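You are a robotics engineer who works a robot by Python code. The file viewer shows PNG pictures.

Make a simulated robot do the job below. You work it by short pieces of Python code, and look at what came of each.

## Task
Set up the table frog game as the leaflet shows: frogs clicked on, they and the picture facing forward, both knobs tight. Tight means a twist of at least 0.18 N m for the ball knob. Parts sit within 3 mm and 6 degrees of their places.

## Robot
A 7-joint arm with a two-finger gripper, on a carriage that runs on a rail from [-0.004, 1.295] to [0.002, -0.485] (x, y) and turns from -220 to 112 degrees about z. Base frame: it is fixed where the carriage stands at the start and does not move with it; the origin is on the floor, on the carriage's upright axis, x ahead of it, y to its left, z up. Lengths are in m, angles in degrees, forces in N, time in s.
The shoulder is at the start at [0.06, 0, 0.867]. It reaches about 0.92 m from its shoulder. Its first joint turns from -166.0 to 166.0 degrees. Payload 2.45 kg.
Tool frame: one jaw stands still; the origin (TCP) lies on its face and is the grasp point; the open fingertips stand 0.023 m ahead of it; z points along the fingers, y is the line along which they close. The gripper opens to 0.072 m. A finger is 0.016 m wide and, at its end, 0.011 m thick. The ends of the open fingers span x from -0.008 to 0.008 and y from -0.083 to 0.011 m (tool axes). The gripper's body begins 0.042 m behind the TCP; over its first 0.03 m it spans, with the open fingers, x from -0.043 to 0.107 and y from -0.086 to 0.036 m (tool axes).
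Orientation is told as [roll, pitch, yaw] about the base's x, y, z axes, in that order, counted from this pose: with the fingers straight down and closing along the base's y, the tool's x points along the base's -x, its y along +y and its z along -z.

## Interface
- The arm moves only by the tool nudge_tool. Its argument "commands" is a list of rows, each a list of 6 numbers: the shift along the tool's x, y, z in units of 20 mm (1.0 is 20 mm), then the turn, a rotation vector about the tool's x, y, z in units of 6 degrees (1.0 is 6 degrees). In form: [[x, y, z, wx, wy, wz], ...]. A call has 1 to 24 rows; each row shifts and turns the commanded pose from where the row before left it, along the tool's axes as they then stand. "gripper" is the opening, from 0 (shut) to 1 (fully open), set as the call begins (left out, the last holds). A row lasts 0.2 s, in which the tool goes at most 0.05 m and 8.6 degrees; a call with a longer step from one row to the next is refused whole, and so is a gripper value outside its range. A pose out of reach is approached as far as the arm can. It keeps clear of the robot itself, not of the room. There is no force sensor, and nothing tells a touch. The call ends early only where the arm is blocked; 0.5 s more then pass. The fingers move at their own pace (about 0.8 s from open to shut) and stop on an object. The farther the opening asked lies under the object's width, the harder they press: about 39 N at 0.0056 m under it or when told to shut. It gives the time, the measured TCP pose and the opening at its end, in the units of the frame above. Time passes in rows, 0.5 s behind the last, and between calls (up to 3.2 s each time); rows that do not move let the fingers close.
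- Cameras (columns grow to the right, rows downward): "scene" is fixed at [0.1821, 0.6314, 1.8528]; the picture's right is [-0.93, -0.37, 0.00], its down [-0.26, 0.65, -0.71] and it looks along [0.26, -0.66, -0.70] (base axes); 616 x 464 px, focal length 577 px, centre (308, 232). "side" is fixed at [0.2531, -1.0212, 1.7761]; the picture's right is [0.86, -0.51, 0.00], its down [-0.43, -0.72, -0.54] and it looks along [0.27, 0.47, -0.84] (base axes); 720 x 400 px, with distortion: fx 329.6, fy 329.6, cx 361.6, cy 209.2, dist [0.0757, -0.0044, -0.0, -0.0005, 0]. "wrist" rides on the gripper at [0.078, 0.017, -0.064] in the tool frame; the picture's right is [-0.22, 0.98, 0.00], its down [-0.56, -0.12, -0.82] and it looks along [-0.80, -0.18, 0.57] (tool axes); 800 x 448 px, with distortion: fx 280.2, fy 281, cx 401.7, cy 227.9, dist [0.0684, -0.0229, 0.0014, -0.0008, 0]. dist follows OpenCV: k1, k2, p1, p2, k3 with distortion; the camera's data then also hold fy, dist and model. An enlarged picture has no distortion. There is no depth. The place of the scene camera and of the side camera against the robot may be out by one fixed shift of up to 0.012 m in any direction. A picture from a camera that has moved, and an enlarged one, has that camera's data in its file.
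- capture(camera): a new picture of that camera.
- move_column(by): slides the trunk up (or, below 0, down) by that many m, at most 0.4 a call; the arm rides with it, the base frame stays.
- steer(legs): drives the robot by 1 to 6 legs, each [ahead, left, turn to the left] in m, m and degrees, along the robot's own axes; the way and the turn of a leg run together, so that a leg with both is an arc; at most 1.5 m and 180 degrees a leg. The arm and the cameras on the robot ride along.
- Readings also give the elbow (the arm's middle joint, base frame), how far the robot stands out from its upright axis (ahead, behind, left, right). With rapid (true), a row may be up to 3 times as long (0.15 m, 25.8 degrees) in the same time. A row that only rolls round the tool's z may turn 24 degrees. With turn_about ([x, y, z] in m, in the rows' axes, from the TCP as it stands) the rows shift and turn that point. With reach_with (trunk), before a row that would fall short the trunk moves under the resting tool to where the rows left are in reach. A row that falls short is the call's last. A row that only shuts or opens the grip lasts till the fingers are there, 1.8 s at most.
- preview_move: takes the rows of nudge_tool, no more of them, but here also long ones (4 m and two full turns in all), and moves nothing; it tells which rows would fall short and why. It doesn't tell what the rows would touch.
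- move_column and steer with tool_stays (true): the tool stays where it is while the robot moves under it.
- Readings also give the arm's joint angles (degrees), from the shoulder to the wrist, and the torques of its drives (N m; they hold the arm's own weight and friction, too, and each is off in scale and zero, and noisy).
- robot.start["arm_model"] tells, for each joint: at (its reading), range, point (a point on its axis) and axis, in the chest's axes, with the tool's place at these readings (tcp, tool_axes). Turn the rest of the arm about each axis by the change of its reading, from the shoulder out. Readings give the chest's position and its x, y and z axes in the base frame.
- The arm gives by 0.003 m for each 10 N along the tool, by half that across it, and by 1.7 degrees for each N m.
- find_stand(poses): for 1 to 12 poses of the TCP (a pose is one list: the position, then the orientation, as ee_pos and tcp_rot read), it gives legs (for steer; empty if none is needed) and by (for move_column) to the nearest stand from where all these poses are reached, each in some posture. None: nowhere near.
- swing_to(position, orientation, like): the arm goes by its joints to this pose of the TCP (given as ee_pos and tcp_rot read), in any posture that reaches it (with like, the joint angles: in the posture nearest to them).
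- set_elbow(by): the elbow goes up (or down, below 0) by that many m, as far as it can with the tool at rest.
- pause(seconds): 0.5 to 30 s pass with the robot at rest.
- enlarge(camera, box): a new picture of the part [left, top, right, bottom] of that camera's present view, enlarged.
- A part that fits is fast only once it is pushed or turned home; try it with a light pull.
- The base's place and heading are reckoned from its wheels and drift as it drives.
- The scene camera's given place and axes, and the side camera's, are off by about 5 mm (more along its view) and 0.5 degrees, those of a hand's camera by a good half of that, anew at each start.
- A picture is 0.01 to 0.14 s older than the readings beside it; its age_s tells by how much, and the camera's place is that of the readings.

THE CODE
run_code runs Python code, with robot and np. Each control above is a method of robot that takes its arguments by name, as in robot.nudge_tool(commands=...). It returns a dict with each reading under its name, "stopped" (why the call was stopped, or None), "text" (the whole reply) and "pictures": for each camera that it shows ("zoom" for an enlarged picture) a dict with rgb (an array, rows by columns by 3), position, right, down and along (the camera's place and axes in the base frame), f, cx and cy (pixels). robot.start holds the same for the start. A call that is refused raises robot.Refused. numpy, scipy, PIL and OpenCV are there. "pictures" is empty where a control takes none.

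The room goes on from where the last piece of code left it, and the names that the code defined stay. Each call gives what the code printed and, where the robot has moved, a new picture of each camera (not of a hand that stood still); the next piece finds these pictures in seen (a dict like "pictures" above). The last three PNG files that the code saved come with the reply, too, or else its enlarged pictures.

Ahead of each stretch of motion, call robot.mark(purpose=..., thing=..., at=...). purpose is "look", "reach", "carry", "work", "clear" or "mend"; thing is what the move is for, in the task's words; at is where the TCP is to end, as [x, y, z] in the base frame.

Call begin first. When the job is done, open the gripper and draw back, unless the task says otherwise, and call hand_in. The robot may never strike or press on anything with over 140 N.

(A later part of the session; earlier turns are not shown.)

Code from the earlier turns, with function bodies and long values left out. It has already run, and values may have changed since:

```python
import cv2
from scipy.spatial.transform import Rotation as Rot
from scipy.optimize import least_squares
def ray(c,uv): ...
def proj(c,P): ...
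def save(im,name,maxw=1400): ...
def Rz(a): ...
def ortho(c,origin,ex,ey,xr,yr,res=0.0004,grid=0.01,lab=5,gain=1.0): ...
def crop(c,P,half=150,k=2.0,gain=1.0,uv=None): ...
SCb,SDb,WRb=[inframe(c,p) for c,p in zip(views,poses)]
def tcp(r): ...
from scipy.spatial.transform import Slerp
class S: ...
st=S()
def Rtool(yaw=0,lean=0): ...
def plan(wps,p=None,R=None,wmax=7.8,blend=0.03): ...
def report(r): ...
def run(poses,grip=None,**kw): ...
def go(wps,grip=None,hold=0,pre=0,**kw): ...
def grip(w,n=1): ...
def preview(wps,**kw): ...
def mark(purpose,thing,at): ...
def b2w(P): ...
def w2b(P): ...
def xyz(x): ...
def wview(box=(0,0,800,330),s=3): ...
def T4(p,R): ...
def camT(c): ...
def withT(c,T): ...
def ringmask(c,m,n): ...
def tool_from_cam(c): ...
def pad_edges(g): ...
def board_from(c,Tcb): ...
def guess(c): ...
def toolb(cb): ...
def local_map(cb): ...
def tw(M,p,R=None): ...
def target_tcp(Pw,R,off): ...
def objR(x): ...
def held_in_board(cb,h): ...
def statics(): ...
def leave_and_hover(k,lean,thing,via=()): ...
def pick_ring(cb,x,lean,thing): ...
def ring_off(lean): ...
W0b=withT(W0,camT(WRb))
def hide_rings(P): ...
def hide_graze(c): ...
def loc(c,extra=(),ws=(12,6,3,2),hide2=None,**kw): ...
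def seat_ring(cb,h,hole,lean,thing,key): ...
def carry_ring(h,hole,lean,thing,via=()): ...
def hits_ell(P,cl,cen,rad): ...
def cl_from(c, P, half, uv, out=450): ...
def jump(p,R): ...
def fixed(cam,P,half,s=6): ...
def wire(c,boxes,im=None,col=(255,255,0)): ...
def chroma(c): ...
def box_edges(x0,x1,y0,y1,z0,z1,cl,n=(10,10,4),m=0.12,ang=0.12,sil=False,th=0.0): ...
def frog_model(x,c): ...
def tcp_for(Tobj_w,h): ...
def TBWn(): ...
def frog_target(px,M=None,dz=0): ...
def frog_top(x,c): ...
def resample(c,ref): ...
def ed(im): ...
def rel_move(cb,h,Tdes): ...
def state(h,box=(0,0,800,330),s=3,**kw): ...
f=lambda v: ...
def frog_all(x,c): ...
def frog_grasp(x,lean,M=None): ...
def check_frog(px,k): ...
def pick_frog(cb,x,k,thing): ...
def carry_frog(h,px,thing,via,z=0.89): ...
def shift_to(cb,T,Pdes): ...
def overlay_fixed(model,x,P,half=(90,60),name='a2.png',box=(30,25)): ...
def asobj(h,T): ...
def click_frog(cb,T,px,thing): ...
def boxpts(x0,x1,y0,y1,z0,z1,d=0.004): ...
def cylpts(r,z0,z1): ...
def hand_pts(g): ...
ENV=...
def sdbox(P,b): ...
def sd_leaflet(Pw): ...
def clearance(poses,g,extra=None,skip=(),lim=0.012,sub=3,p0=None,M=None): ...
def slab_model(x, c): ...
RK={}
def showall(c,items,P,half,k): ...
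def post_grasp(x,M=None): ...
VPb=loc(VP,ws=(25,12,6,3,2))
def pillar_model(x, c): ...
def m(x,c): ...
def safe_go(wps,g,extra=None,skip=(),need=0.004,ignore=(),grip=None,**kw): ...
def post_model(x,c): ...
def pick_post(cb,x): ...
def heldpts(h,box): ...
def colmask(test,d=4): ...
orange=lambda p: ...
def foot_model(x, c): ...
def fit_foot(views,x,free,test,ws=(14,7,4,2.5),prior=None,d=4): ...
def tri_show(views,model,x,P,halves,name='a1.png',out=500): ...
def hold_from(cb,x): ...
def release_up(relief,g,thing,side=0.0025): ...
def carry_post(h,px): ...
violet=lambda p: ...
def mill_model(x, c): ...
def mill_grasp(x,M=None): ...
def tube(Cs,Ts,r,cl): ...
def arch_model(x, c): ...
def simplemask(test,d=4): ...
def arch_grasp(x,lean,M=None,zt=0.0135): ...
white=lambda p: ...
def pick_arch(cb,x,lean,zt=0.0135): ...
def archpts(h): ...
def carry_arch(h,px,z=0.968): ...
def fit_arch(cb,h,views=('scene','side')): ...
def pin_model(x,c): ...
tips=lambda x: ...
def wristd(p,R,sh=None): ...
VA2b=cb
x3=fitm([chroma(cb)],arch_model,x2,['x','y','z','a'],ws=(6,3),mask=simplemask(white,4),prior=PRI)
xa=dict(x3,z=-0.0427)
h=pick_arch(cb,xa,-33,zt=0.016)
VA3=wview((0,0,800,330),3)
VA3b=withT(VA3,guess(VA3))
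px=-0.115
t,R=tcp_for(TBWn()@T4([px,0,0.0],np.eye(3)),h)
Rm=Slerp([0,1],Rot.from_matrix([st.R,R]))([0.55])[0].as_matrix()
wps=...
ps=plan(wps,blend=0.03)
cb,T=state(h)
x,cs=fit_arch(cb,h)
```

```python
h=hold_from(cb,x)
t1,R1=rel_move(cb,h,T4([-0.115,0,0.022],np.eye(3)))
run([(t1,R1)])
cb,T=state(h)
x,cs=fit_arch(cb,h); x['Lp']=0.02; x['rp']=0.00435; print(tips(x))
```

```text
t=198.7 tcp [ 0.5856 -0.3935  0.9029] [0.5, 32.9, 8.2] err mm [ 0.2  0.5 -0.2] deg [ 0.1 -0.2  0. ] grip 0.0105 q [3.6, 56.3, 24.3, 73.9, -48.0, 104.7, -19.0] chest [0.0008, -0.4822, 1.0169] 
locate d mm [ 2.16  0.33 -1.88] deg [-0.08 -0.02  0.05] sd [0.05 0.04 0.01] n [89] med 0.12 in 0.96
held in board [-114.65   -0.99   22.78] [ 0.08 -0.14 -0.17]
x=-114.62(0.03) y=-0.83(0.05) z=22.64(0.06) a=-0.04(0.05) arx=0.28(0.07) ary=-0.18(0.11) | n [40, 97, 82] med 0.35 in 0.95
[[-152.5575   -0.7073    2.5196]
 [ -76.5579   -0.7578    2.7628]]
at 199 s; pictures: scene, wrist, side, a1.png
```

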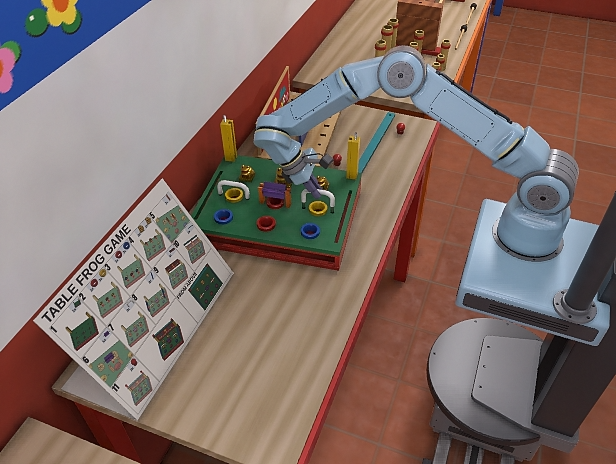

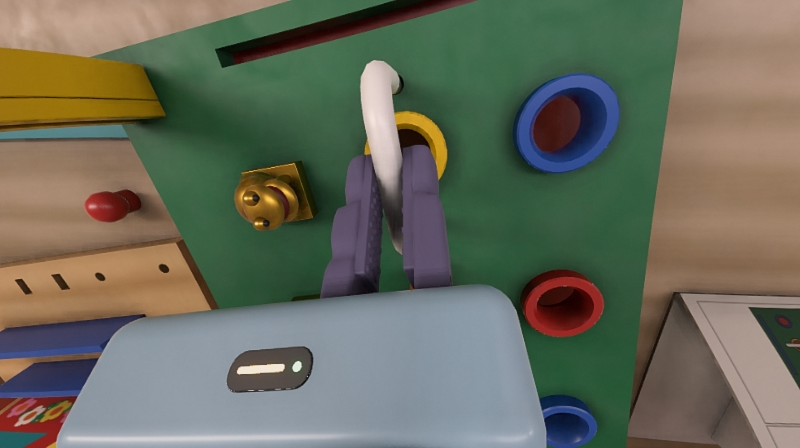

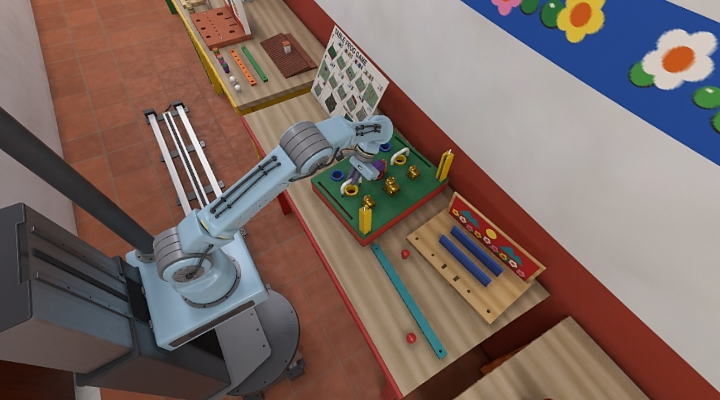

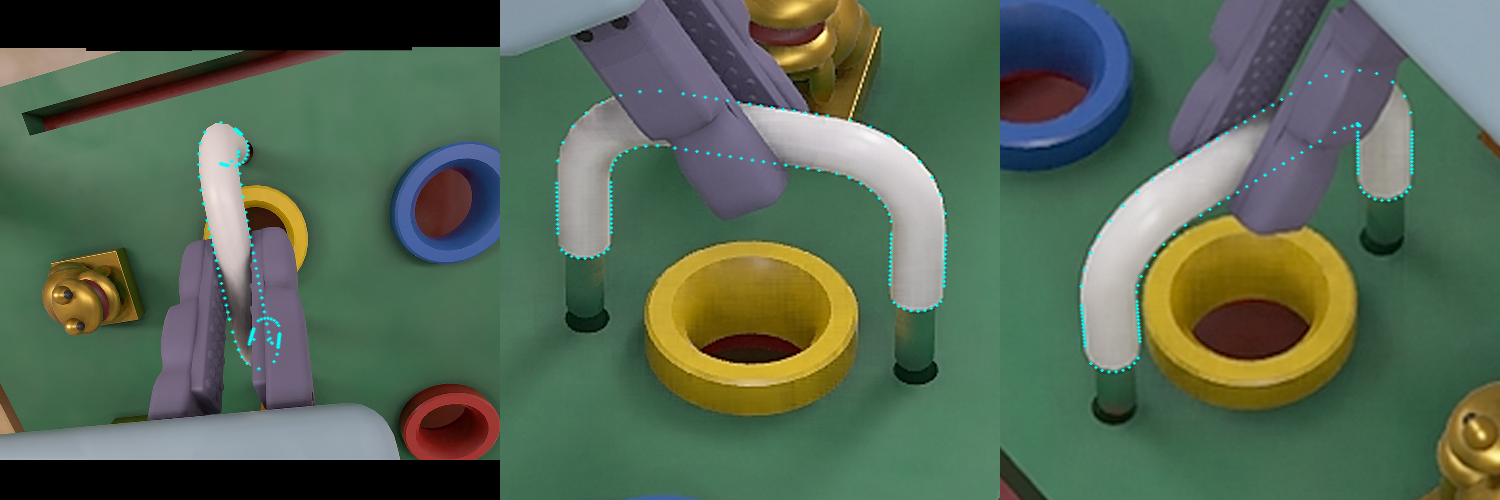

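```python
h=hold_from(cb,x); T=held_in_board(cb,h)
p1=shift_to(cb,T,[-0.115,-0.0001,0.0215]); p2=shift_to(cb,T,[-0.115,-0.0001,0.0165])
run([(p1,st.R),(p2,st.R)]); print(st.last['joint torques'])
cb,T=state(h)
x,cs=fit_arch(cb,h); x['Lp']=0.02; x['rp']=0.00435; print(tips(x))
```

```text
t=199.5 tcp [ 0.5848 -0.3951  0.8963] [0.4, 32.9, 8.2] err mm [-0.1 -1.8 -0.6] deg [ 0.2 -0.2  0. ] grip 0.0105 q [3.5, 56.9, 24.3, 74.0, -47.8, 103.8, -18.5] chest [0.0007, -0.4821, 1.0169] 
[-0.49, -32.2, 2.94, -6.26, 0.24, 0.43, 0.11]
locate d mm [ 0.93  1.13 -1.22] deg [ 0.01 -0.05 -0.  ] sd [0.08 0.04 0.01] n [82] med 0.13 in 0.94
held in board [-114.61    0.03   16.34] [ 0.17 -0.23  0.02]
x=-114.63(0.02) y=-0.06(0.04) z=16.48(0.05) a=-0.07(0.04) arx=0.03(0.06) ary=-0.19(0.09) | n [41, 99, 72] med 0.30 in 0.98
[[-152.561    -0.0015   -3.6515]
 [ -76.5615   -0.0891   -3.3929]]
at 199 s; pictures: scene, wrist, side, a1.png
```

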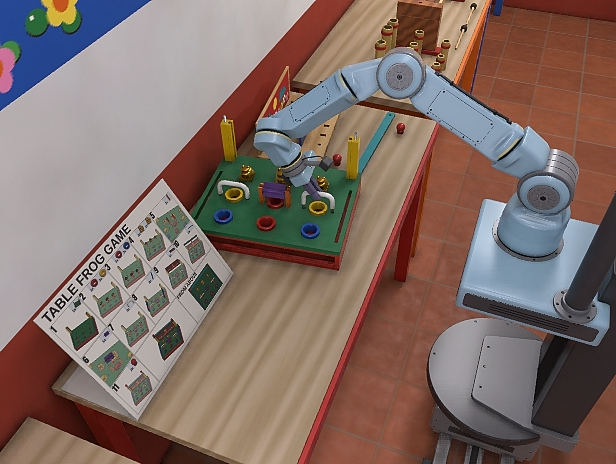

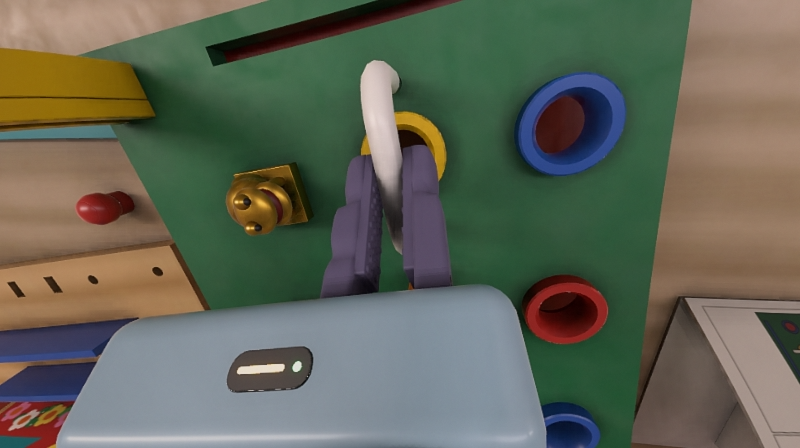

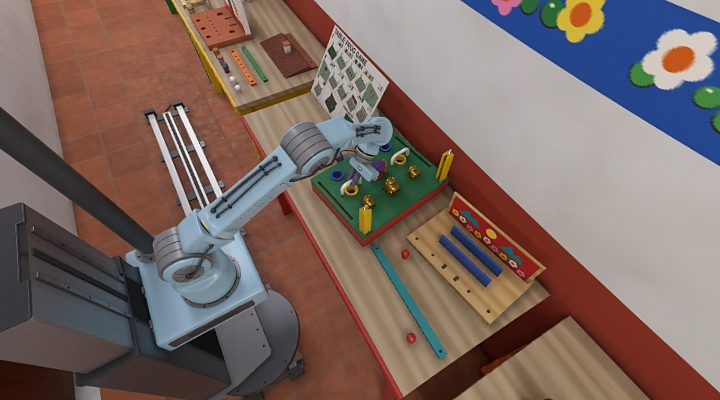

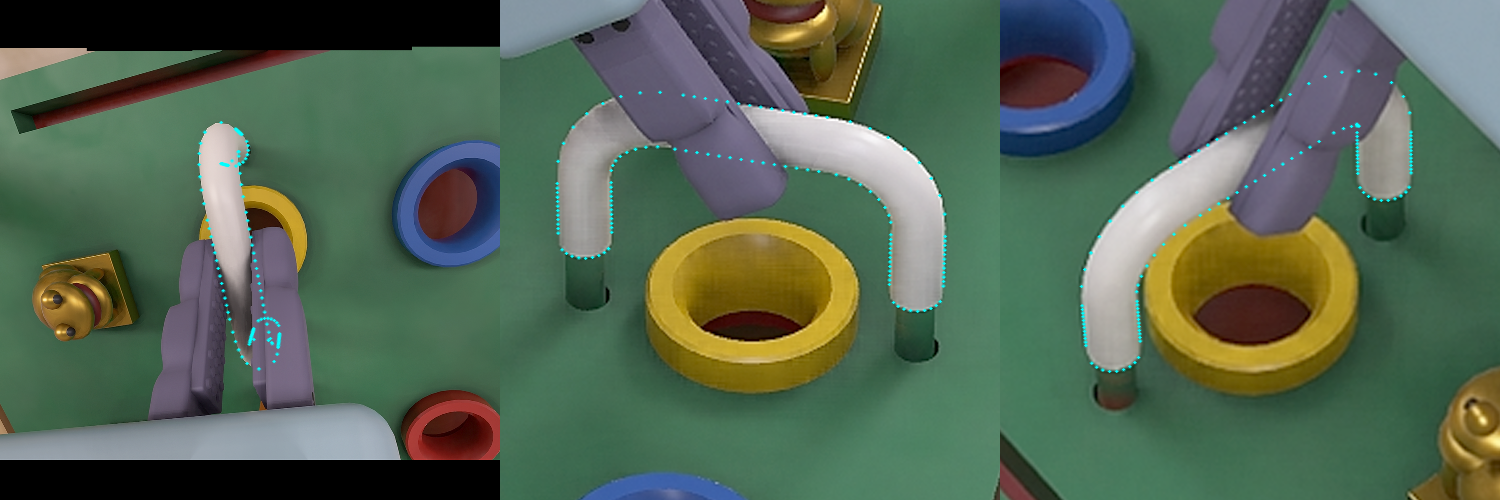

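```python
h=hold_from(cb,x); T=held_in_board(cb,h)
p2=shift_to(cb,T,[-0.1149,-0.0001,0.0063-0.003]); mark('work','arch',p2)
go([(p2,None,0.005)]); print(st.last['joint torques'])
cb,T=state(h)
x,cs=fit_arch(cb,h); x['Lp']=0.02; x['rp']=0.00435; print(tips(x))
```

```text
t=200.6 tcp [ 0.5844 -0.3924  0.8858] [0.4, 33.1, 8.1] err mm [-0.2  1.   2.1] deg [ 0.1 -0.   0.1] grip 0.0105 q [3.3, 57.9, 24.0, 73.9, -47.7, 103.0, -18.0] chest [0.0004, -0.4822, 1.0171] 
[-0.61, -26.61, 1.94, -5.13, -0.13, -0.15, 0.04]
locate d mm [ 0.94 -0.34 -0.72] deg [-0.1   0.03  0.01] sd [0.07 0.04 0.01] n [76] med 0.12 in 0.89
held in board [-114.65   -0.25    6.39] [ 0.01  0.02 -0.1 ]
x=-114.69(0.02) y=-0.20(0.03) z=6.20(0.05) a=-0.03(0.04) arx=0.13(0.05) ary=0.05(0.08) | n [43, 99, 77] med 0.26 in 0.99
[[-152.708    -0.1283  -13.7606]
 [ -76.7081   -0.1719  -13.8309]]
at 201 s; pictures: scene, wrist, side, a1.png
```

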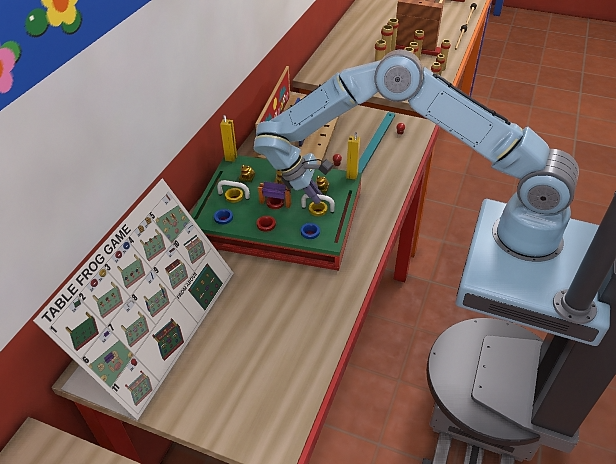

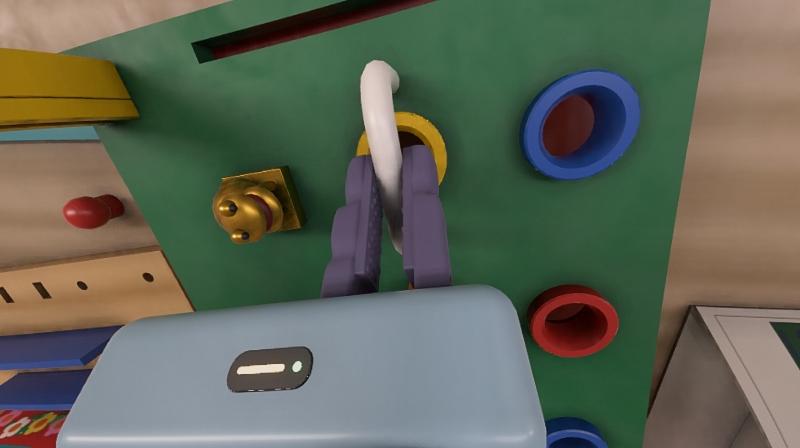

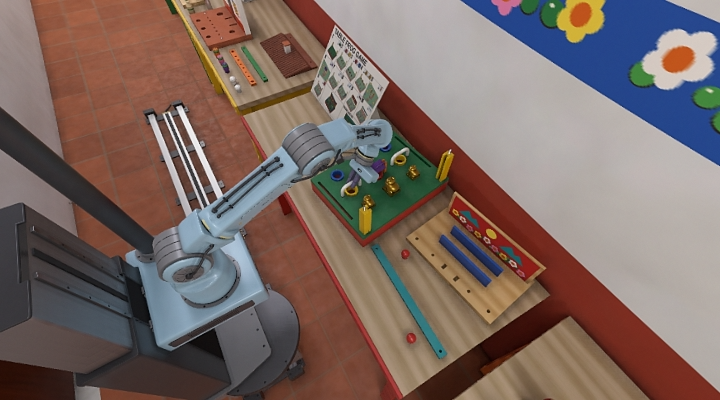

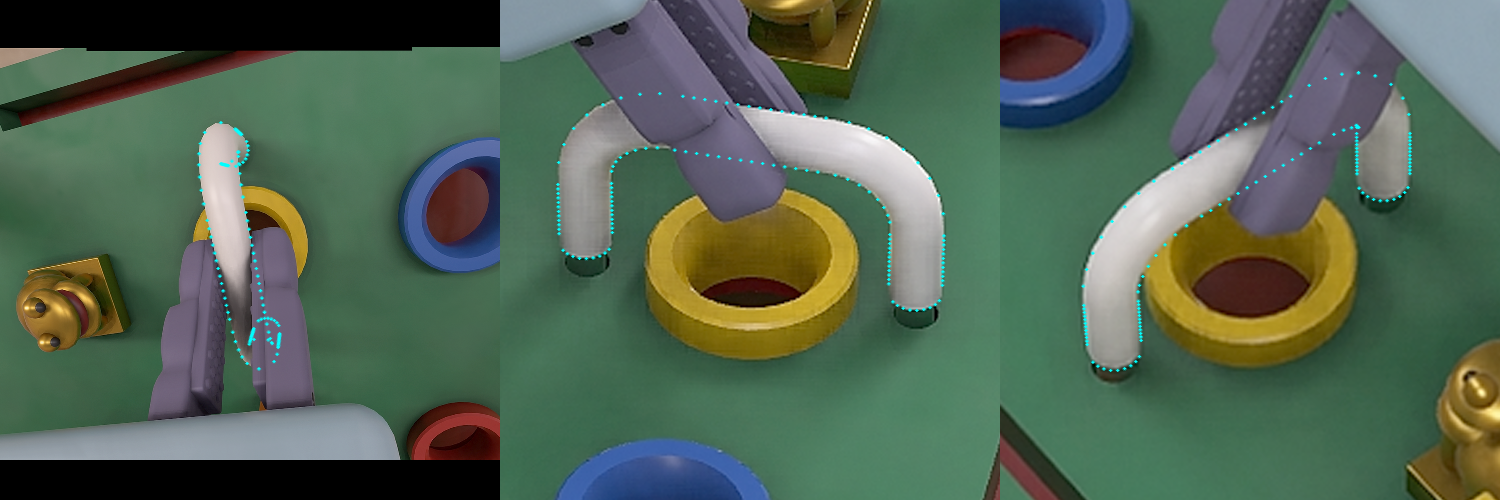

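```python
ENV['archR']=(-0.159,-0.071,-0.006,0.006,0,0.052)
VAR=cb
names=[k for k,v in list(globals().items()) if isinstance(v,dict) and 'rgb' in v and not k.startswith('_')]
print([(k,globals()[k]['rgb'].shape[:2]) for k in names])
th=[]
for k in ['WRb','V1b','V2b','V4b','V5b','W0b','VPb','VA3b']:
    im=globals()[k]['rgb']; im=cv2.resize(im,(780,340)); cv2.putText(im,k,(10,30),0,1,(255,255,0),2); th.append(im)
save(np.vstack([np.hstack(th[i:i+2]) for i in range(0,8,2)]),'a.png',1600)
```

```text
[('z1', (399, 720)), ('z2', (399, 720)), ('z3', (399, 720)), ('SC0', (2453, 1979)), ('SD0', (1862, 1962)), ('WR0', (1953, 4164)), ('b', (1170, 1040)), ('c', (1149, 1980)), ('g1', (464, 616)), ('g2', (399, 720)), ('SCb', (2453, 1979)), ('SDb', (1862, 1962)), ('WRb', (1953, 4164)), ('WT', (1953, 4164)), ('V1', (992, 2396)), ('V1b', (992, 2396)), ('WT0', (1953, 4164)), ('V2', (903, 2093)), ('V2b', (903, 2093)), ('V3', (795, 1195)), ('V3t', (795, 1195)), ('V4', (903, 2093)), ('V4b', (903, 2093)), ('V4t', (903, 2093)), ('V5', (896, 1551)), ('V5b', (896, 1551)), ('cb', (992, 2396)), ('W0', (448, 800)), ('W0b', (448, 800)), ('S0b', (464, 616)), ('c_', (866, 2013)), ('cc', (450, 450)), ('gs', (815, 616)), ('gd', (597, 721)), ('gst', (815, 616)), ('gdt', (597, 721)), ('ga', (1216, 960)), ('gb', (1232, 1232)), ('ct', (834, 803)), ('cz', (837, 844)), ('czt', (926, 803)), ('ref', (792, 624)), ('cz2', (926, 803)), ('sd', (399, 720)), ('sc', (464, 616)), ('a1', (600, 600)), ('a2', (600, 600)), ('sd2', (399, 720)), ('sc2', (464, 616)), ('sd3', (399, 720)), ('VP', (1517, 3187)), ('VPb', (1517, 3187)), ('scf', (464, 616)), ('Wl', (1953, 4164)), ('Sl', (2453, 1979)), ('VA2', (992, 2396)), ('VA2b', (992, 2396)), ('VA3', (992, 2396)), ('VA3b', (992, 2396)), ('VAR', (992, 2396))]
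at 201 s; pictures: a.png
```

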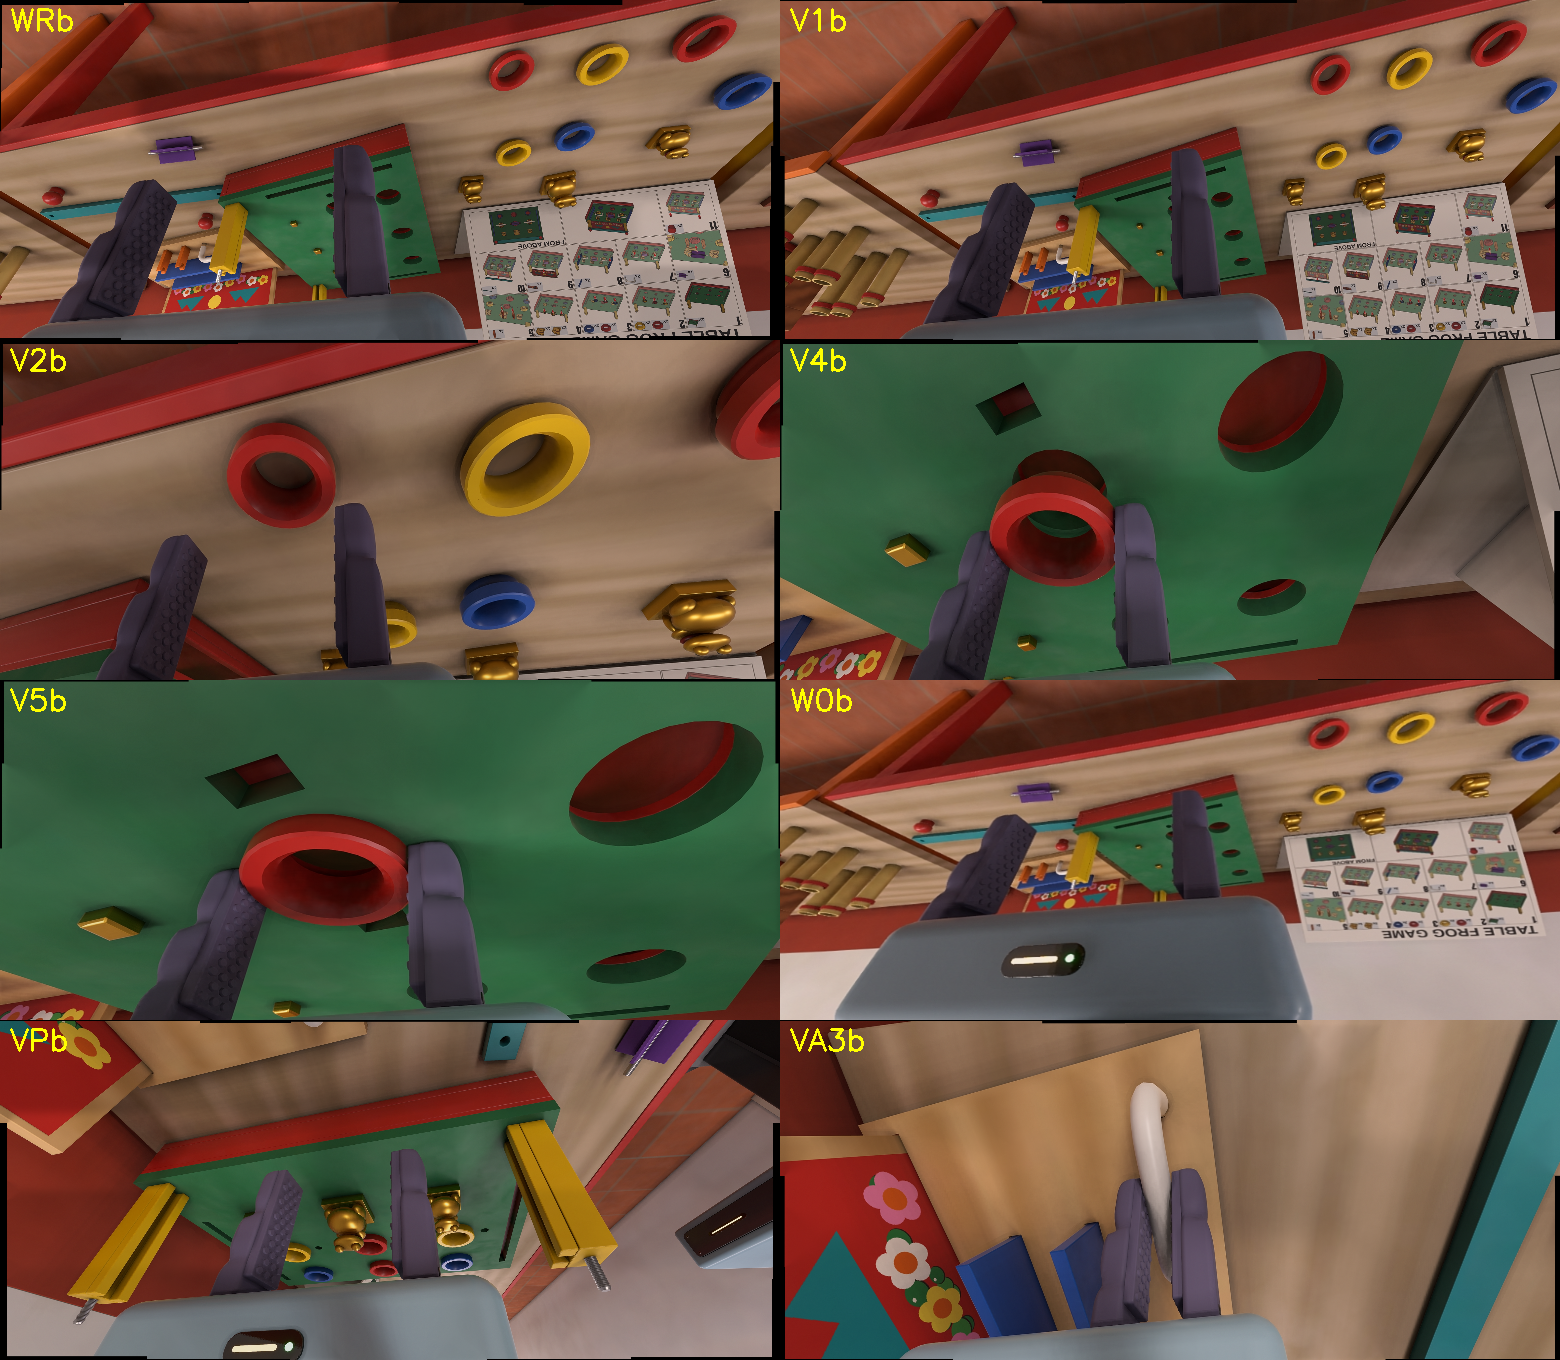

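```python
rawS=withT(robot.start['pictures']['scene'],camT(SCb)); rawD=withT(robot.start['pictures']['side'],camT(SDb))
def redwhite(c,step=2,k=3):
    im=c['rgb'].astype(float); im=cv2.GaussianBlur(im,(0,0),0.7)
    rr=(im[...,0]-im[...,1])/(im[...,0]+im[...,1]+1)
    red=(rr>0.33)&(rr<0.62)&(im[...,0]>40); wh=(np.abs(rr)<0.09)&(im.min(2)>70)&(np.abs(im[...,2]-im[...,0])<0.13*im[...,0])
    pts=[]
    H,W=rr.shape
    for u in range(5,W-5,step):
        for sg in (1,-1):
            a=np.roll(red[:,u],sg*k)&np.roll(red[:,u],sg*3*k)&np.roll(wh[:,u],-sg*k)&np.roll(wh[:,u],-sg*3*k)
            idx=np.where(a[10:-10])[0]+10
            for grp in np.split(idx,np.where(np.diff(idx)>1)[0]+1):
                if len(grp):
                    v=int(grp.mean()); g=np.abs(np.diff(im[v-k-1:v+k+2,u,1])); vv=np.arange(v-k-1,v+k+1)+1.0
                    pts.append((u+0.5,(g*vv).sum()/g.sum()))
    return np.array(pts)
VP1=dict(VPb); 
obs=[]
for nm,c,k in (('scene',rawS,3),('side',rawD,3),('W0',W0b,3),('VP',VPb,10)):
    uv=redwhite(c,2 if k==3 else 8,k); d=ray(c,uv)@TBWn()[:3,:3].T; o=b2w(c['position'])
    tt=(0.92-o[0])/d[:,0]; Pw=o+d*tt[:,None]; ok=(tt>0)&(np.abs(Pw[:,2]-1.0)<0.15); zm=np.median(Pw[ok,2]); ok&=np.abs(Pw[:,2]-zm)<0.02
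    print(nm,o.round(3),ok.sum(),'z at x=.92: %.4f'%zm,'y range',Pw[ok,1].min().round(2),Pw[ok,1].max().round(2),np.polyfit(Pw[ok,1],Pw[ok,2],1).round(4)); obs.append((o,d[ok]))
def fw(v):
    res=[]
    for o,d in obs:
        A=np.array([v[0],-0.5,v[1]]); u=np.array([v[2],1,0]); nn=np.cross(u,A-o); nn/=np.linalg.norm(nn); res.append(d@nn*300/np.sqrt(len(d))*10)
    return np.concatenate(res)
r=least_squares(fw,[0.92,1.0,0],loss='soft_l1',f_scale=0.3); print(r.x,np.median(np.abs(r.fun)))
```

```text
scene [0.182 0.627 1.851] 88 z at x=.92: 0.9760 y range -1.18 0.29 [-0.0091  0.972 ]
side [ 0.263 -1.018  1.778] 168 z at x=.92: 0.9799 y range -1.29 0.47 [-0.0083  0.9728]
W0 [ 0.175 -0.319  1.168] 19 z at x=.92: 0.8825 y range -1.43 -0.2 [0.003  0.8808]
VP [ 0.638 -0.712  1.028] 57 z at x=.92: 0.9384 y range -0.55 -0.41 [-0.2451  0.83  ]
[ 0.9544  0.9352 -0.0069] 0.030349763317316113
at 201 s; pictures: none, as the robot has not moved
```

```python
def wl(x0): 
    z0=1.851-(1.851-0.9735)/(0.92-0.182)*(x0-0.182); ys=np.linspace(-1.8,1.5,400); return np.array([w2b([x0,y,z0]) for y in ys])
ims=[]
for c in (W0b,VPb):
    k=1500/c['rgb'].shape[1]; cc=crop(c,None,(c['rgb'].shape[1]/2,c['rgb'].shape[0]/2),k,uv=(c['rgb'].shape[1]/2,c['rgb'].shape[0]/2))
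    if 'dist' in c: cc=dict(c,rgb=cv2.resize(c['rgb'],None,fx=k,fy=k))
    im=np.ascontiguousarray(cc['rgb'])
    for x0,col in ((0.92,(0,255,0)),(0.95,(0,255,255)),(0.98,(255,255,0))):
        P=wl(x0); P=P[(P-c['position'])@np.array(c['along'])>0.5*np.linalg.norm(P-c['position'],axis=1)]
        for u,v in proj(c,P)*k:
            if 0<u<1500 and 0<v<im.shape[0]: cv2.circle(im,(int(u),int(v)),1,col,-1)
    ims.append(im[:,:1498])
save(np.vstack(ims),'a.png',1600)
```

```text
at 201 s; pictures: a.png
```

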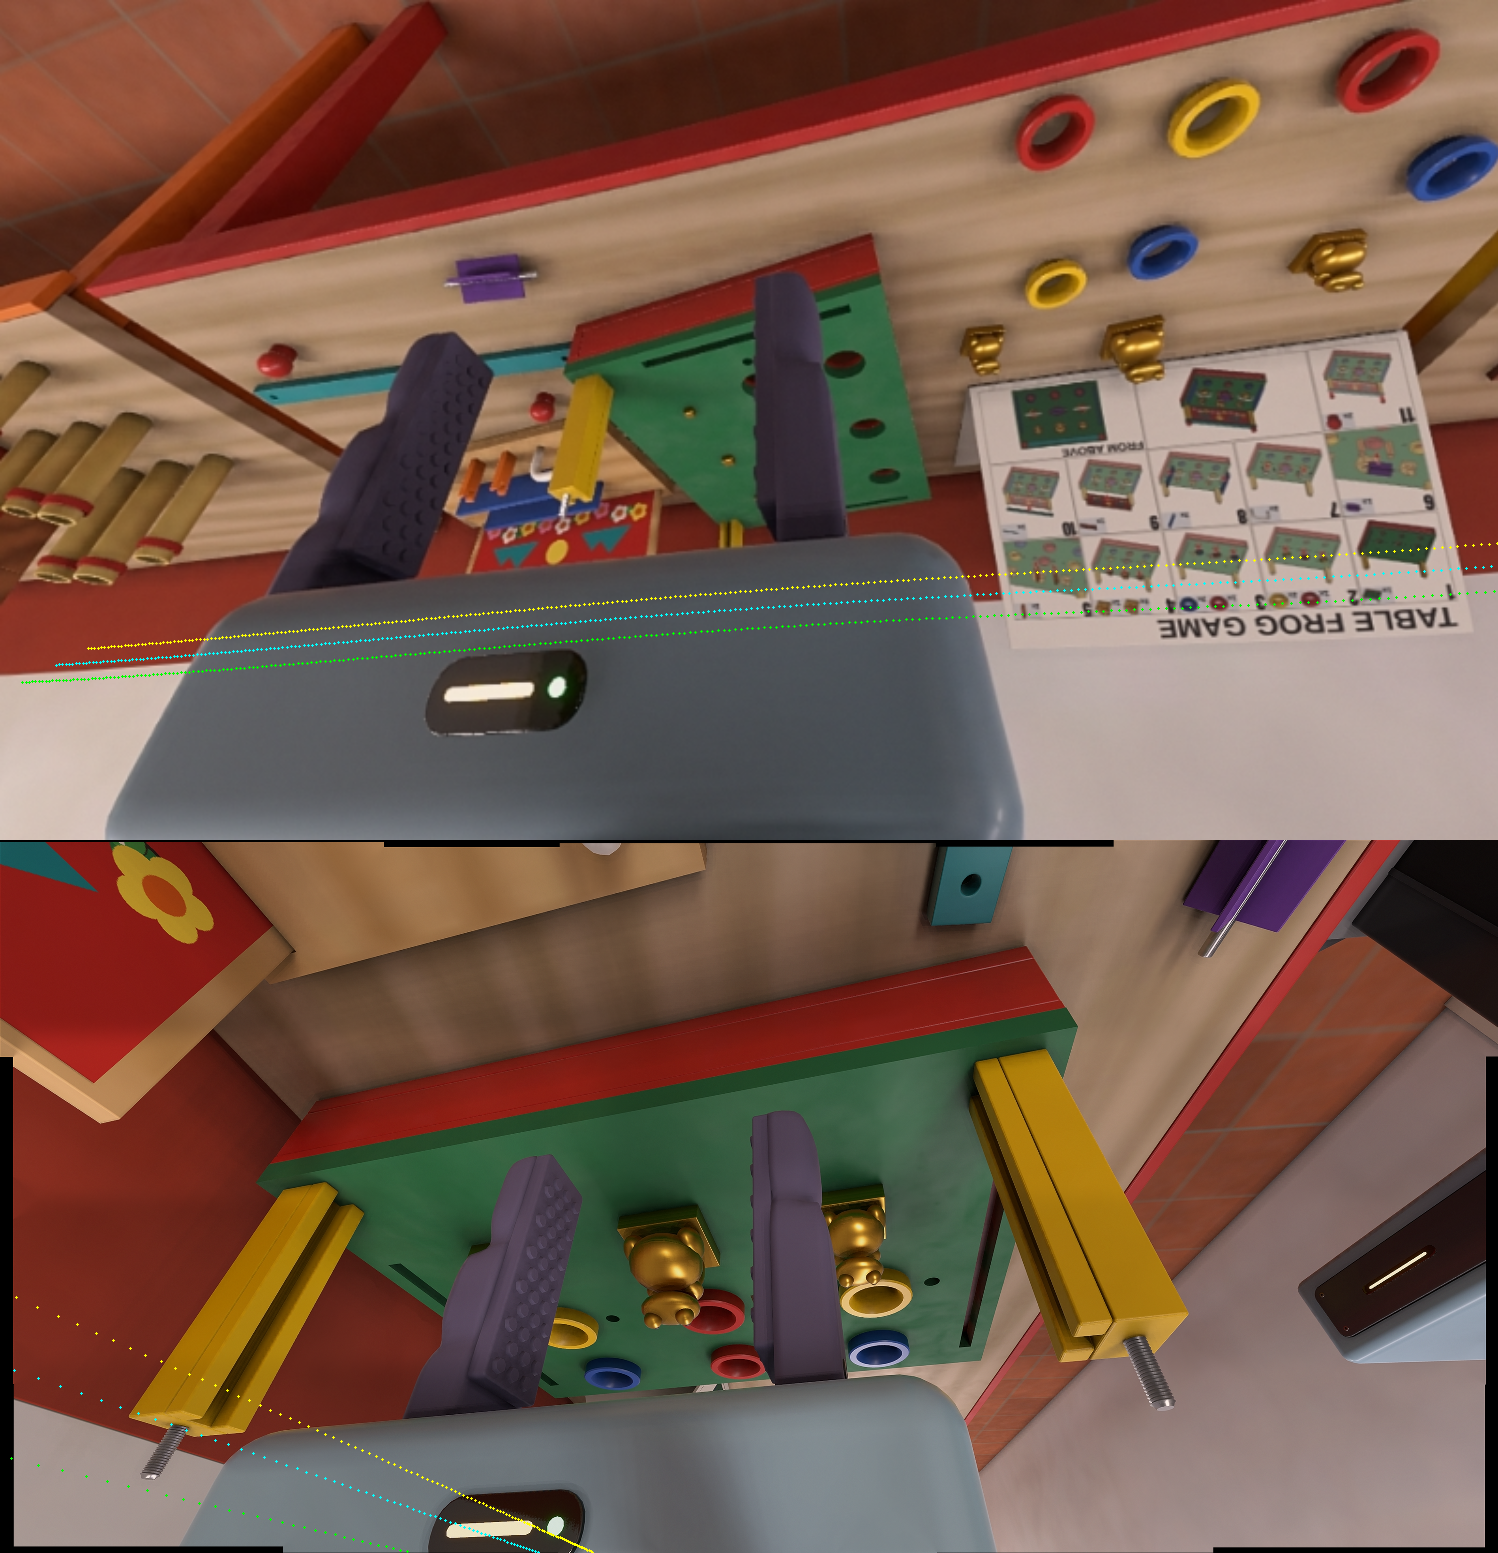

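```python
WALLX=0.937
zr=-0.0515
a=ortho(VPb,[0,0,zr],[1,0,0],[0,1,0],(0.10,0.15),(-0.28,-0.23),res=0.0001,grid=0.001,lab=5,gain=1.4)
b_=ortho(VA2b,[0,0,zr],[1,0,0],[0,1,0],(0.10,0.15),(-0.62,-0.57),res=0.0001,grid=0.001,lab=5,gain=1.4)
c_=ortho(VA3b,[0,0,zr],[1,0,0],[0,1,0],(0.045,0.095),(-0.545,-0.495),res=0.0001,grid=0.001,lab=5,gain=1.6)
d_=ortho(VA3b,[0,0,zr],[1,0,0],[0,1,0],(-0.01,0.04),(-0.545,-0.495),res=0.0001,grid=0.001,lab=5,gain=1.6)
e_=ortho(VAR,[0,0,0],[1,0,0],[0,1,0],(-0.21,-0.16),(-0.115,-0.065),res=0.0001,grid=0.001,lab=5,gain=1.6)
f_=ortho(VPb,[0,0,0.0606],[1,0,0],[0,1,0],(0.10,0.15),(-0.28,-0.23),res=0.0001,grid=0.001,lab=5,gain=1.4)
S_=lambda im:im[:500,:500]
save(np.vstack([np.hstack([S_(a),S_(b_),S_(f_)]),np.hstack([S_(c_),S_(d_),S_(e_)])]),'a.png',1600)
```

```text
at 201 s; pictures: a.png
```

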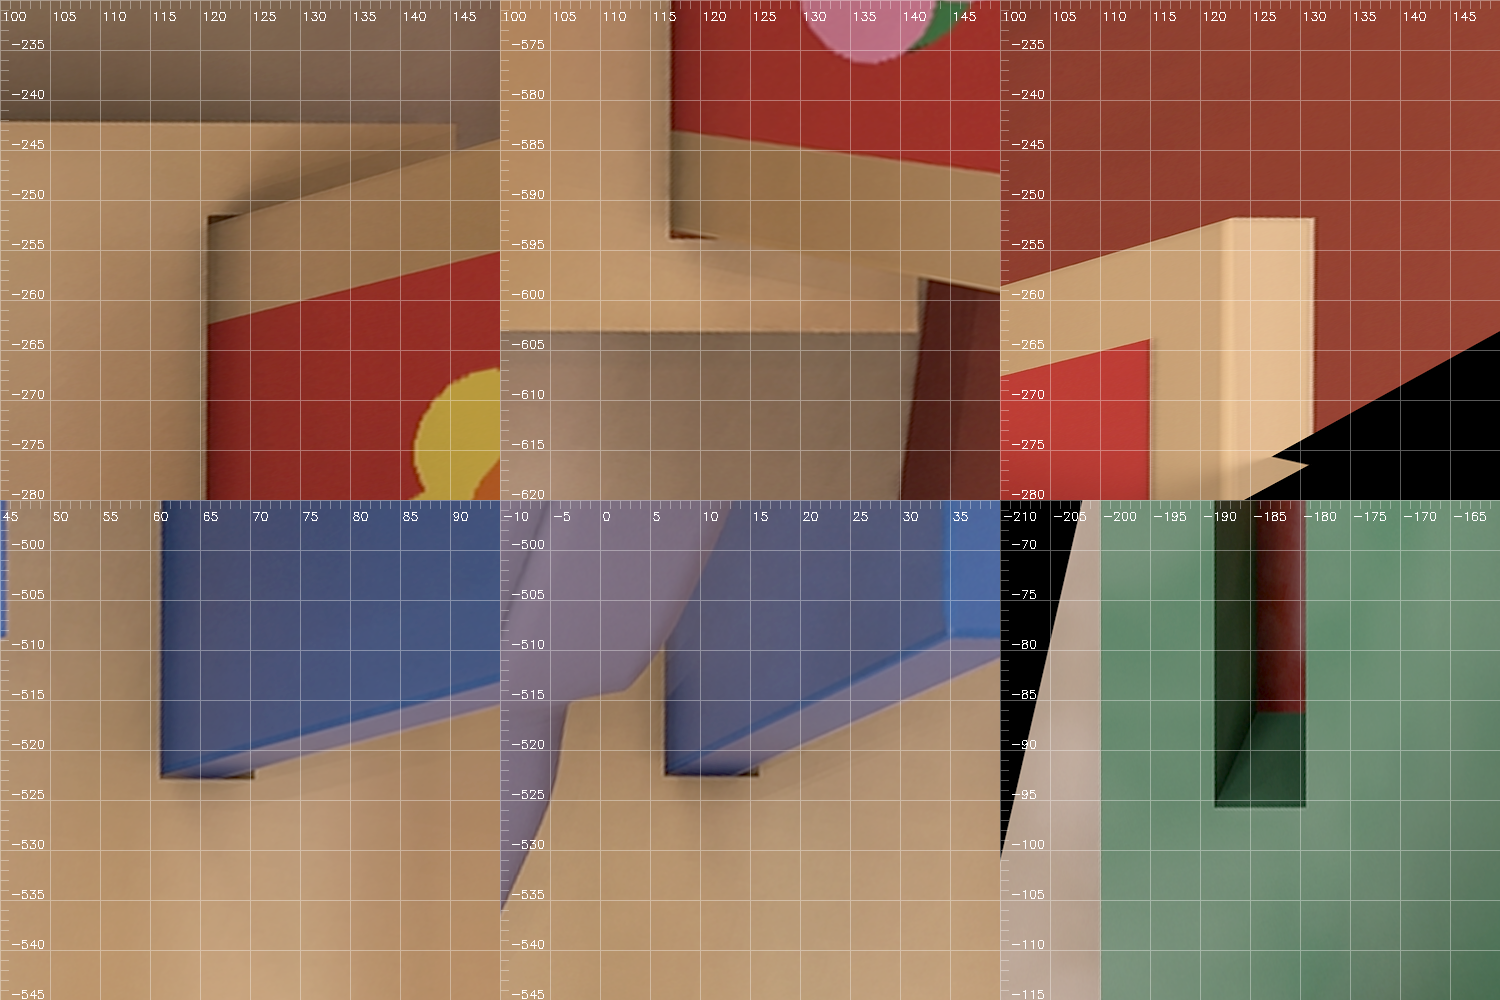

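```python
Ry=lambda a:Rot.from_euler('y',a,degrees=True).as_matrix()
Rx=lambda a:Rot.from_euler('x',a,degrees=True).as_matrix()
def tilt_about(T,P,Rr):
    P=np.asarray(P,float); return T4(P,Rr)@T4(-P,np.eye(3))@T
def slab_grip(e,d,lam,side,th=0.008):
    """tool pose in slab frame (origin top centre, x normal, y length). side -90: fixed jaw at +x, camera +y; side 90: fixed jaw -x, camera -y. lam>0: wrist toward +y"""
    R=Rtool(side,lam if side<0 else -lam)
    return T4(np.array([0,e,-d])-R@[0,-0.001-th/2,0.023],R)
def slabT(x): return T4(xyz(x),Rz(x['a']))
def wpose(Tb,M=None):
    T=(TBWn() if M is None else M)@Tb; return T[:3,3],T[:3,:3]
ENV['picture']=(0.1185,0.129,-0.593,-0.252,-0.052,0.0615)
for e,lam,tl in ((0.07,35,0),(0.06,30,6),(0.07,25,6),(0.07,30,6),(0.08,20,6),(0.08,25,5),(0.07,35,4),(0.075,45,0)):
    x=RK['wall1']; Tw=tilt_about(slabT(x),[x['x'],x['y'],-0.057],Ry(-tl)); G=slab_grip(e,0.02,lam,-90)
    p,R=wpose(Tw@G); wz=(p-0.1816*R[:,2])
    print(e,lam,tl,'wrist %.4f'%wristd(p,R),wz.round(3),end=' '); clearance([(p,R)],0.024,skip=('wall1',),p0=(p+[0,0,0.03],R),lim=0.025)
    p,R=wpose(T4([-0.184,0.005,0.040],np.eye(3))@G); print('    place %.3f'%wristd(p,R),end=' '); clearance([(p,R)],0.024,p0=(p+[0,0,0.03],R),lim=0.025)
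```

```text
0.07 35 0 wrist 0.7482 [ 0.8   -0.604  0.969] clearance: collar-picture 5.6@1, wrist-picture 11.1@1, cam-picture 16.2@1, mov-wall2 18.0@1, fix-rack 19.2@1, mov-rack 19.2@1, body-picture 22.5@1 | rows 1
    place 0.500 clearance: fix-board 15.4@1, mov-board 15.9@1 | rows 1
0.06 30 6 wrist 0.7352 [ 0.782 -0.632  0.978] clearance: mov-wall2 12.6@1, mov-rack 16.2@1, cam-picture 17.6@1, collar-picture 17.9@1, fix-rack 20.1@1, body-wall2 21.9@1 | rows 1
    place 0.490 clearance: fix-board 16.0@1, mov-board 16.5@1 | rows 1
0.07 25 6 wrist 0.7360 [ 0.782 -0.638  0.986] clearance: mov-wall2 12.7@1, mov-rack 16.8@1, collar-picture 18.4@1, cam-picture 20.1@1, fix-rack 20.7@1 | rows 1
    place 0.489 clearance: fix-board 16.6@1, mov-board 17.1@1 | rows 1
0.07 30 6 wrist 0.7319 [ 0.781 -0.622  0.978] clearance: mov-wall2 12.7@1, mov-rack 16.2@1, collar-picture 17.8@1, fix-rack 20.1@1, cam-picture 20.1@1 | rows 1
    place 0.494 clearance: fix-board 16.0@1, mov-board 16.5@1 | rows 1
0.08 20 6 wrist 0.7373 [ 0.782 -0.645  0.993] clearance: mov-wall2 12.7@1, mov-rack 17.5@1, collar-picture 19.4@1, fix-rack 21.4@1, cam-picture 23.7@1 | rows 1
    place 0.487 clearance: fix-board 17.3@1, mov-board 17.7@1 | rows 1
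0.08 25 5 wrist 0.7361 [ 0.784 -0.628  0.986] clearance: mov-wall2 13.7@1, collar-picture 16.2@1, mov-rack 17.5@1, fix-rack 20.7@1, cam-picture 24.1@1 | rows 1
    place 0.492 clearance: fix-board 16.6@1, mov-board 17.1@1 | rows 1
0.07 35 4 wrist 0.7352 [ 0.786 -0.606  0.969] clearance: collar-picture 13.4@1, mov-wall2 14.6@1, mov-rack 16.8@1, cam-picture 18.7@1, wrist-picture 19.4@1, fix-rack 19.4@1 | rows 1
    place 0.500 clearance: fix-board 15.4@1, mov-board 15.9@1 | rows 1
0.075 45 0 wrist 0.7411 [ 0.795 -0.572  0.946] clearance: collar-picture 5.4@1, wrist-picture 7.4@1, wrist-pillarL 15.5@1, mov-wall2 18.1@1, fix-rack 18.1@1, mov-rack 18.1@1, cam-rack 19.0@1, cam-picture 20.7@1, body-picture 22.4@1 | rows 1
    place 0.514 clearance: fix-board 14.3@1, mov-board 14.9@1 | rows 1
at 201 s; pictures: none, as the robot has not moved
```

```python
def pivot_wrist(p,R,d):
    W=p-0.1816*R[:,2]; v=p+np.asarray(d)-W; v/=np.linalg.norm(v); ax=np.cross(R[:,2],v); Rr=Rot.from_rotvec(ax/np.linalg.norm(ax)*np.arcsin(np.linalg.norm(ax))).as_matrix()
    return W+0.1816*v,Rr@R
def slerp(Ra,Rb_,s): return Slerp([0,1],Rot.from_matrix([Ra,Rb_]))([s])[0].as_matrix()
eX,eY=TBWn()[:3,0],TBWn()[:3,1]
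G1=slab_grip(0.076,0.022,34,-90); x=RK['wall1']
Tw=tilt_about(slabT(x),[x['x'],x['y'],-0.057],Ry(-6.5)); g,R=wpose(Tw@G1)
gd,Rd=pivot_wrist(g,R,0.0085*eX)
print(wristd(g,R),wristd(gd+[0,0,0.04],Rd))
p0=st.p+[0,0,0.002]; p1=p0+0.0025*st.R[:,1]
hov=gd+[0,0,0.04]
wps=[(p1,None,0.004,0.001),(p1+[0,0,0.03],None,0.015),(p1+[0.01,-0.02,0.09],slerp(st.R,Rd,0.1)),(np.r_[b2w([-0.01,-0.23,0])[:2],0.985],slerp(st.R,Rd,0.7)),(hov+[-0.012,0,0.06],Rd),(hov,Rd,0.03)]
ps=plan(wps,p=p0,blend=0.03); clearance(ps,0.024,skip=('archR',),lim=0.02); preview(wps,blend=0.03); print(max(wristd(*q) for q in ps))
clearance([(gd,Rd)],0.024,p0=(hov,Rd),lim=0.02)
```

```text
0.7261180796817908 0.7245305766320305
clearance: mov-wall1 13.4@21, fix-wall1 16.1@21, box-mill 18.0@1, box-postR 18.5@1 | rows 21
21 rows: every row is in reach
0.7245305766320305
clearance: fix-wall1 2.7@1, mov-wall1 7.7@1, mov-rack 12.9@1, collar-picture 13.4@1, fix-rack 18.5@1 | rows 1
at 201 s; pictures: scene, wrist, side
```

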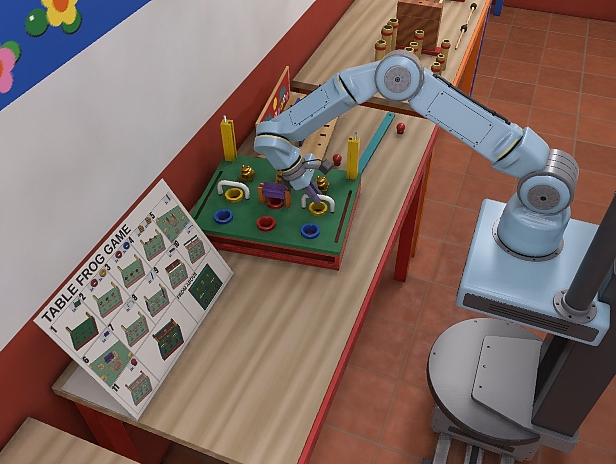

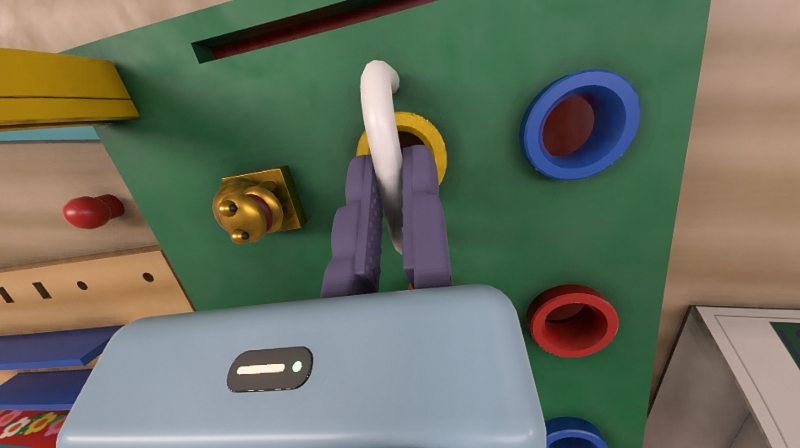

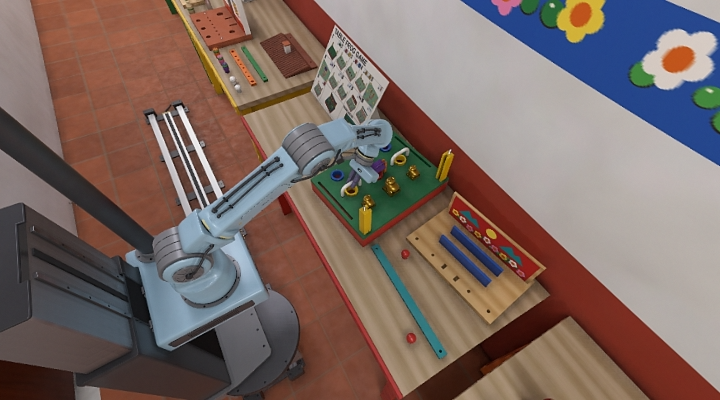

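```python
L=st.last; Ew=np.array(L['elbow']); p,R_=tcp(L); Ww=p-0.1816*R_[:,2]; Sw=np.array(L['chest position'])+np.array(L['chest axes'])[0]*0.06
print(Sw,Ew,Ww,np.linalg.norm(Ew-Sw),np.linalg.norm(Ww-Ew))
E_,W_=w2b(Ew),w2b(Ww); u=(W_-E_)/np.linalg.norm(W_-E_)
ims=[]
for cam,half in (('scene',(110,70)),('side',(90,60))):
    c=fixed(cam,(E_+W_)/2,half,4); v=(E_+W_)/2-c['position']; v/=np.linalg.norm(v); n=np.cross(u,v); n/=np.linalg.norm(n); n*=np.sign(n[2]); print(cam,'n',n)
    ims.append(ortho(c,E_,u,n,(-0.1,0.42),(-0.11,0.11),res=0.0004,grid=0.01,lab=5))
save(np.vstack(ims),'a.png',1600)
for l in st.log[-12:]: print(l[2]['elbow'],l[2]['joint angles'])
```

```text
[ 0.0604 -0.4822  1.0171] [ 0.4255 -0.4886  1.2025] [ 0.6828 -0.3797  1.0379] 0.4095165085072884 0.32423742691671814
scene n [ 0.5512 -0.3834  0.7411]
side n [0.2439 0.6797 0.6917]
[0.4525, -0.4718, 1.1331] [1.4, 68.8, 33.2, 44.1, -55.1, 69.1, -3.5]
[0.4495, -0.4682, 1.129] [1.2, 69.8, 32.9, 43.6, -55.0, 68.4, -3.3]
[0.4523, -0.4693, 1.1274] [1.2, 69.6, 32.7, 44.2, -55.0, 67.7, -2.5]
[0.4556, -0.4691, 1.1294] [1.2, 69.4, 32.6, 44.4, -54.9, 67.8, -2.4]
[0.4556, -0.4691, 1.1294] [1.3, 69.5, 32.6, 44.5, -54.8, 67.6, -2.3]
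[0.4078, -0.6877, 1.076] [32.8, 76.4, 24.4, 30.1, -77.8, 74.0, -127.5]
[0.4061, -0.6922, 1.0582] [33.2, 78.6, 23.7, 32.7, -77.8, 69.5, -122.5]
[0.4108, -0.6899, 1.0584] [32.9, 79.1, 23.6, 31.4, -77.7, 70.3, -123.1]
[0.4186, -0.4872, 1.2184] [3.3, 56.0, 24.5, 73.6, -48.5, 105.6, -19.6]
[0.4192, -0.4883, 1.2112] [3.6, 56.3, 24.3, 73.9, -48.0, 104.7, -19.0]
[0.4179, -0.4879, 1.2097] [3.5, 56.9, 24.3, 74.0, -47.8, 103.8, -18.5]
[0.4255, -0.4886, 1.2025] [3.3, 57.9, 24.0, 73.9, -47.7, 103.0, -18.0]
at 201 s; pictures: a.png
```

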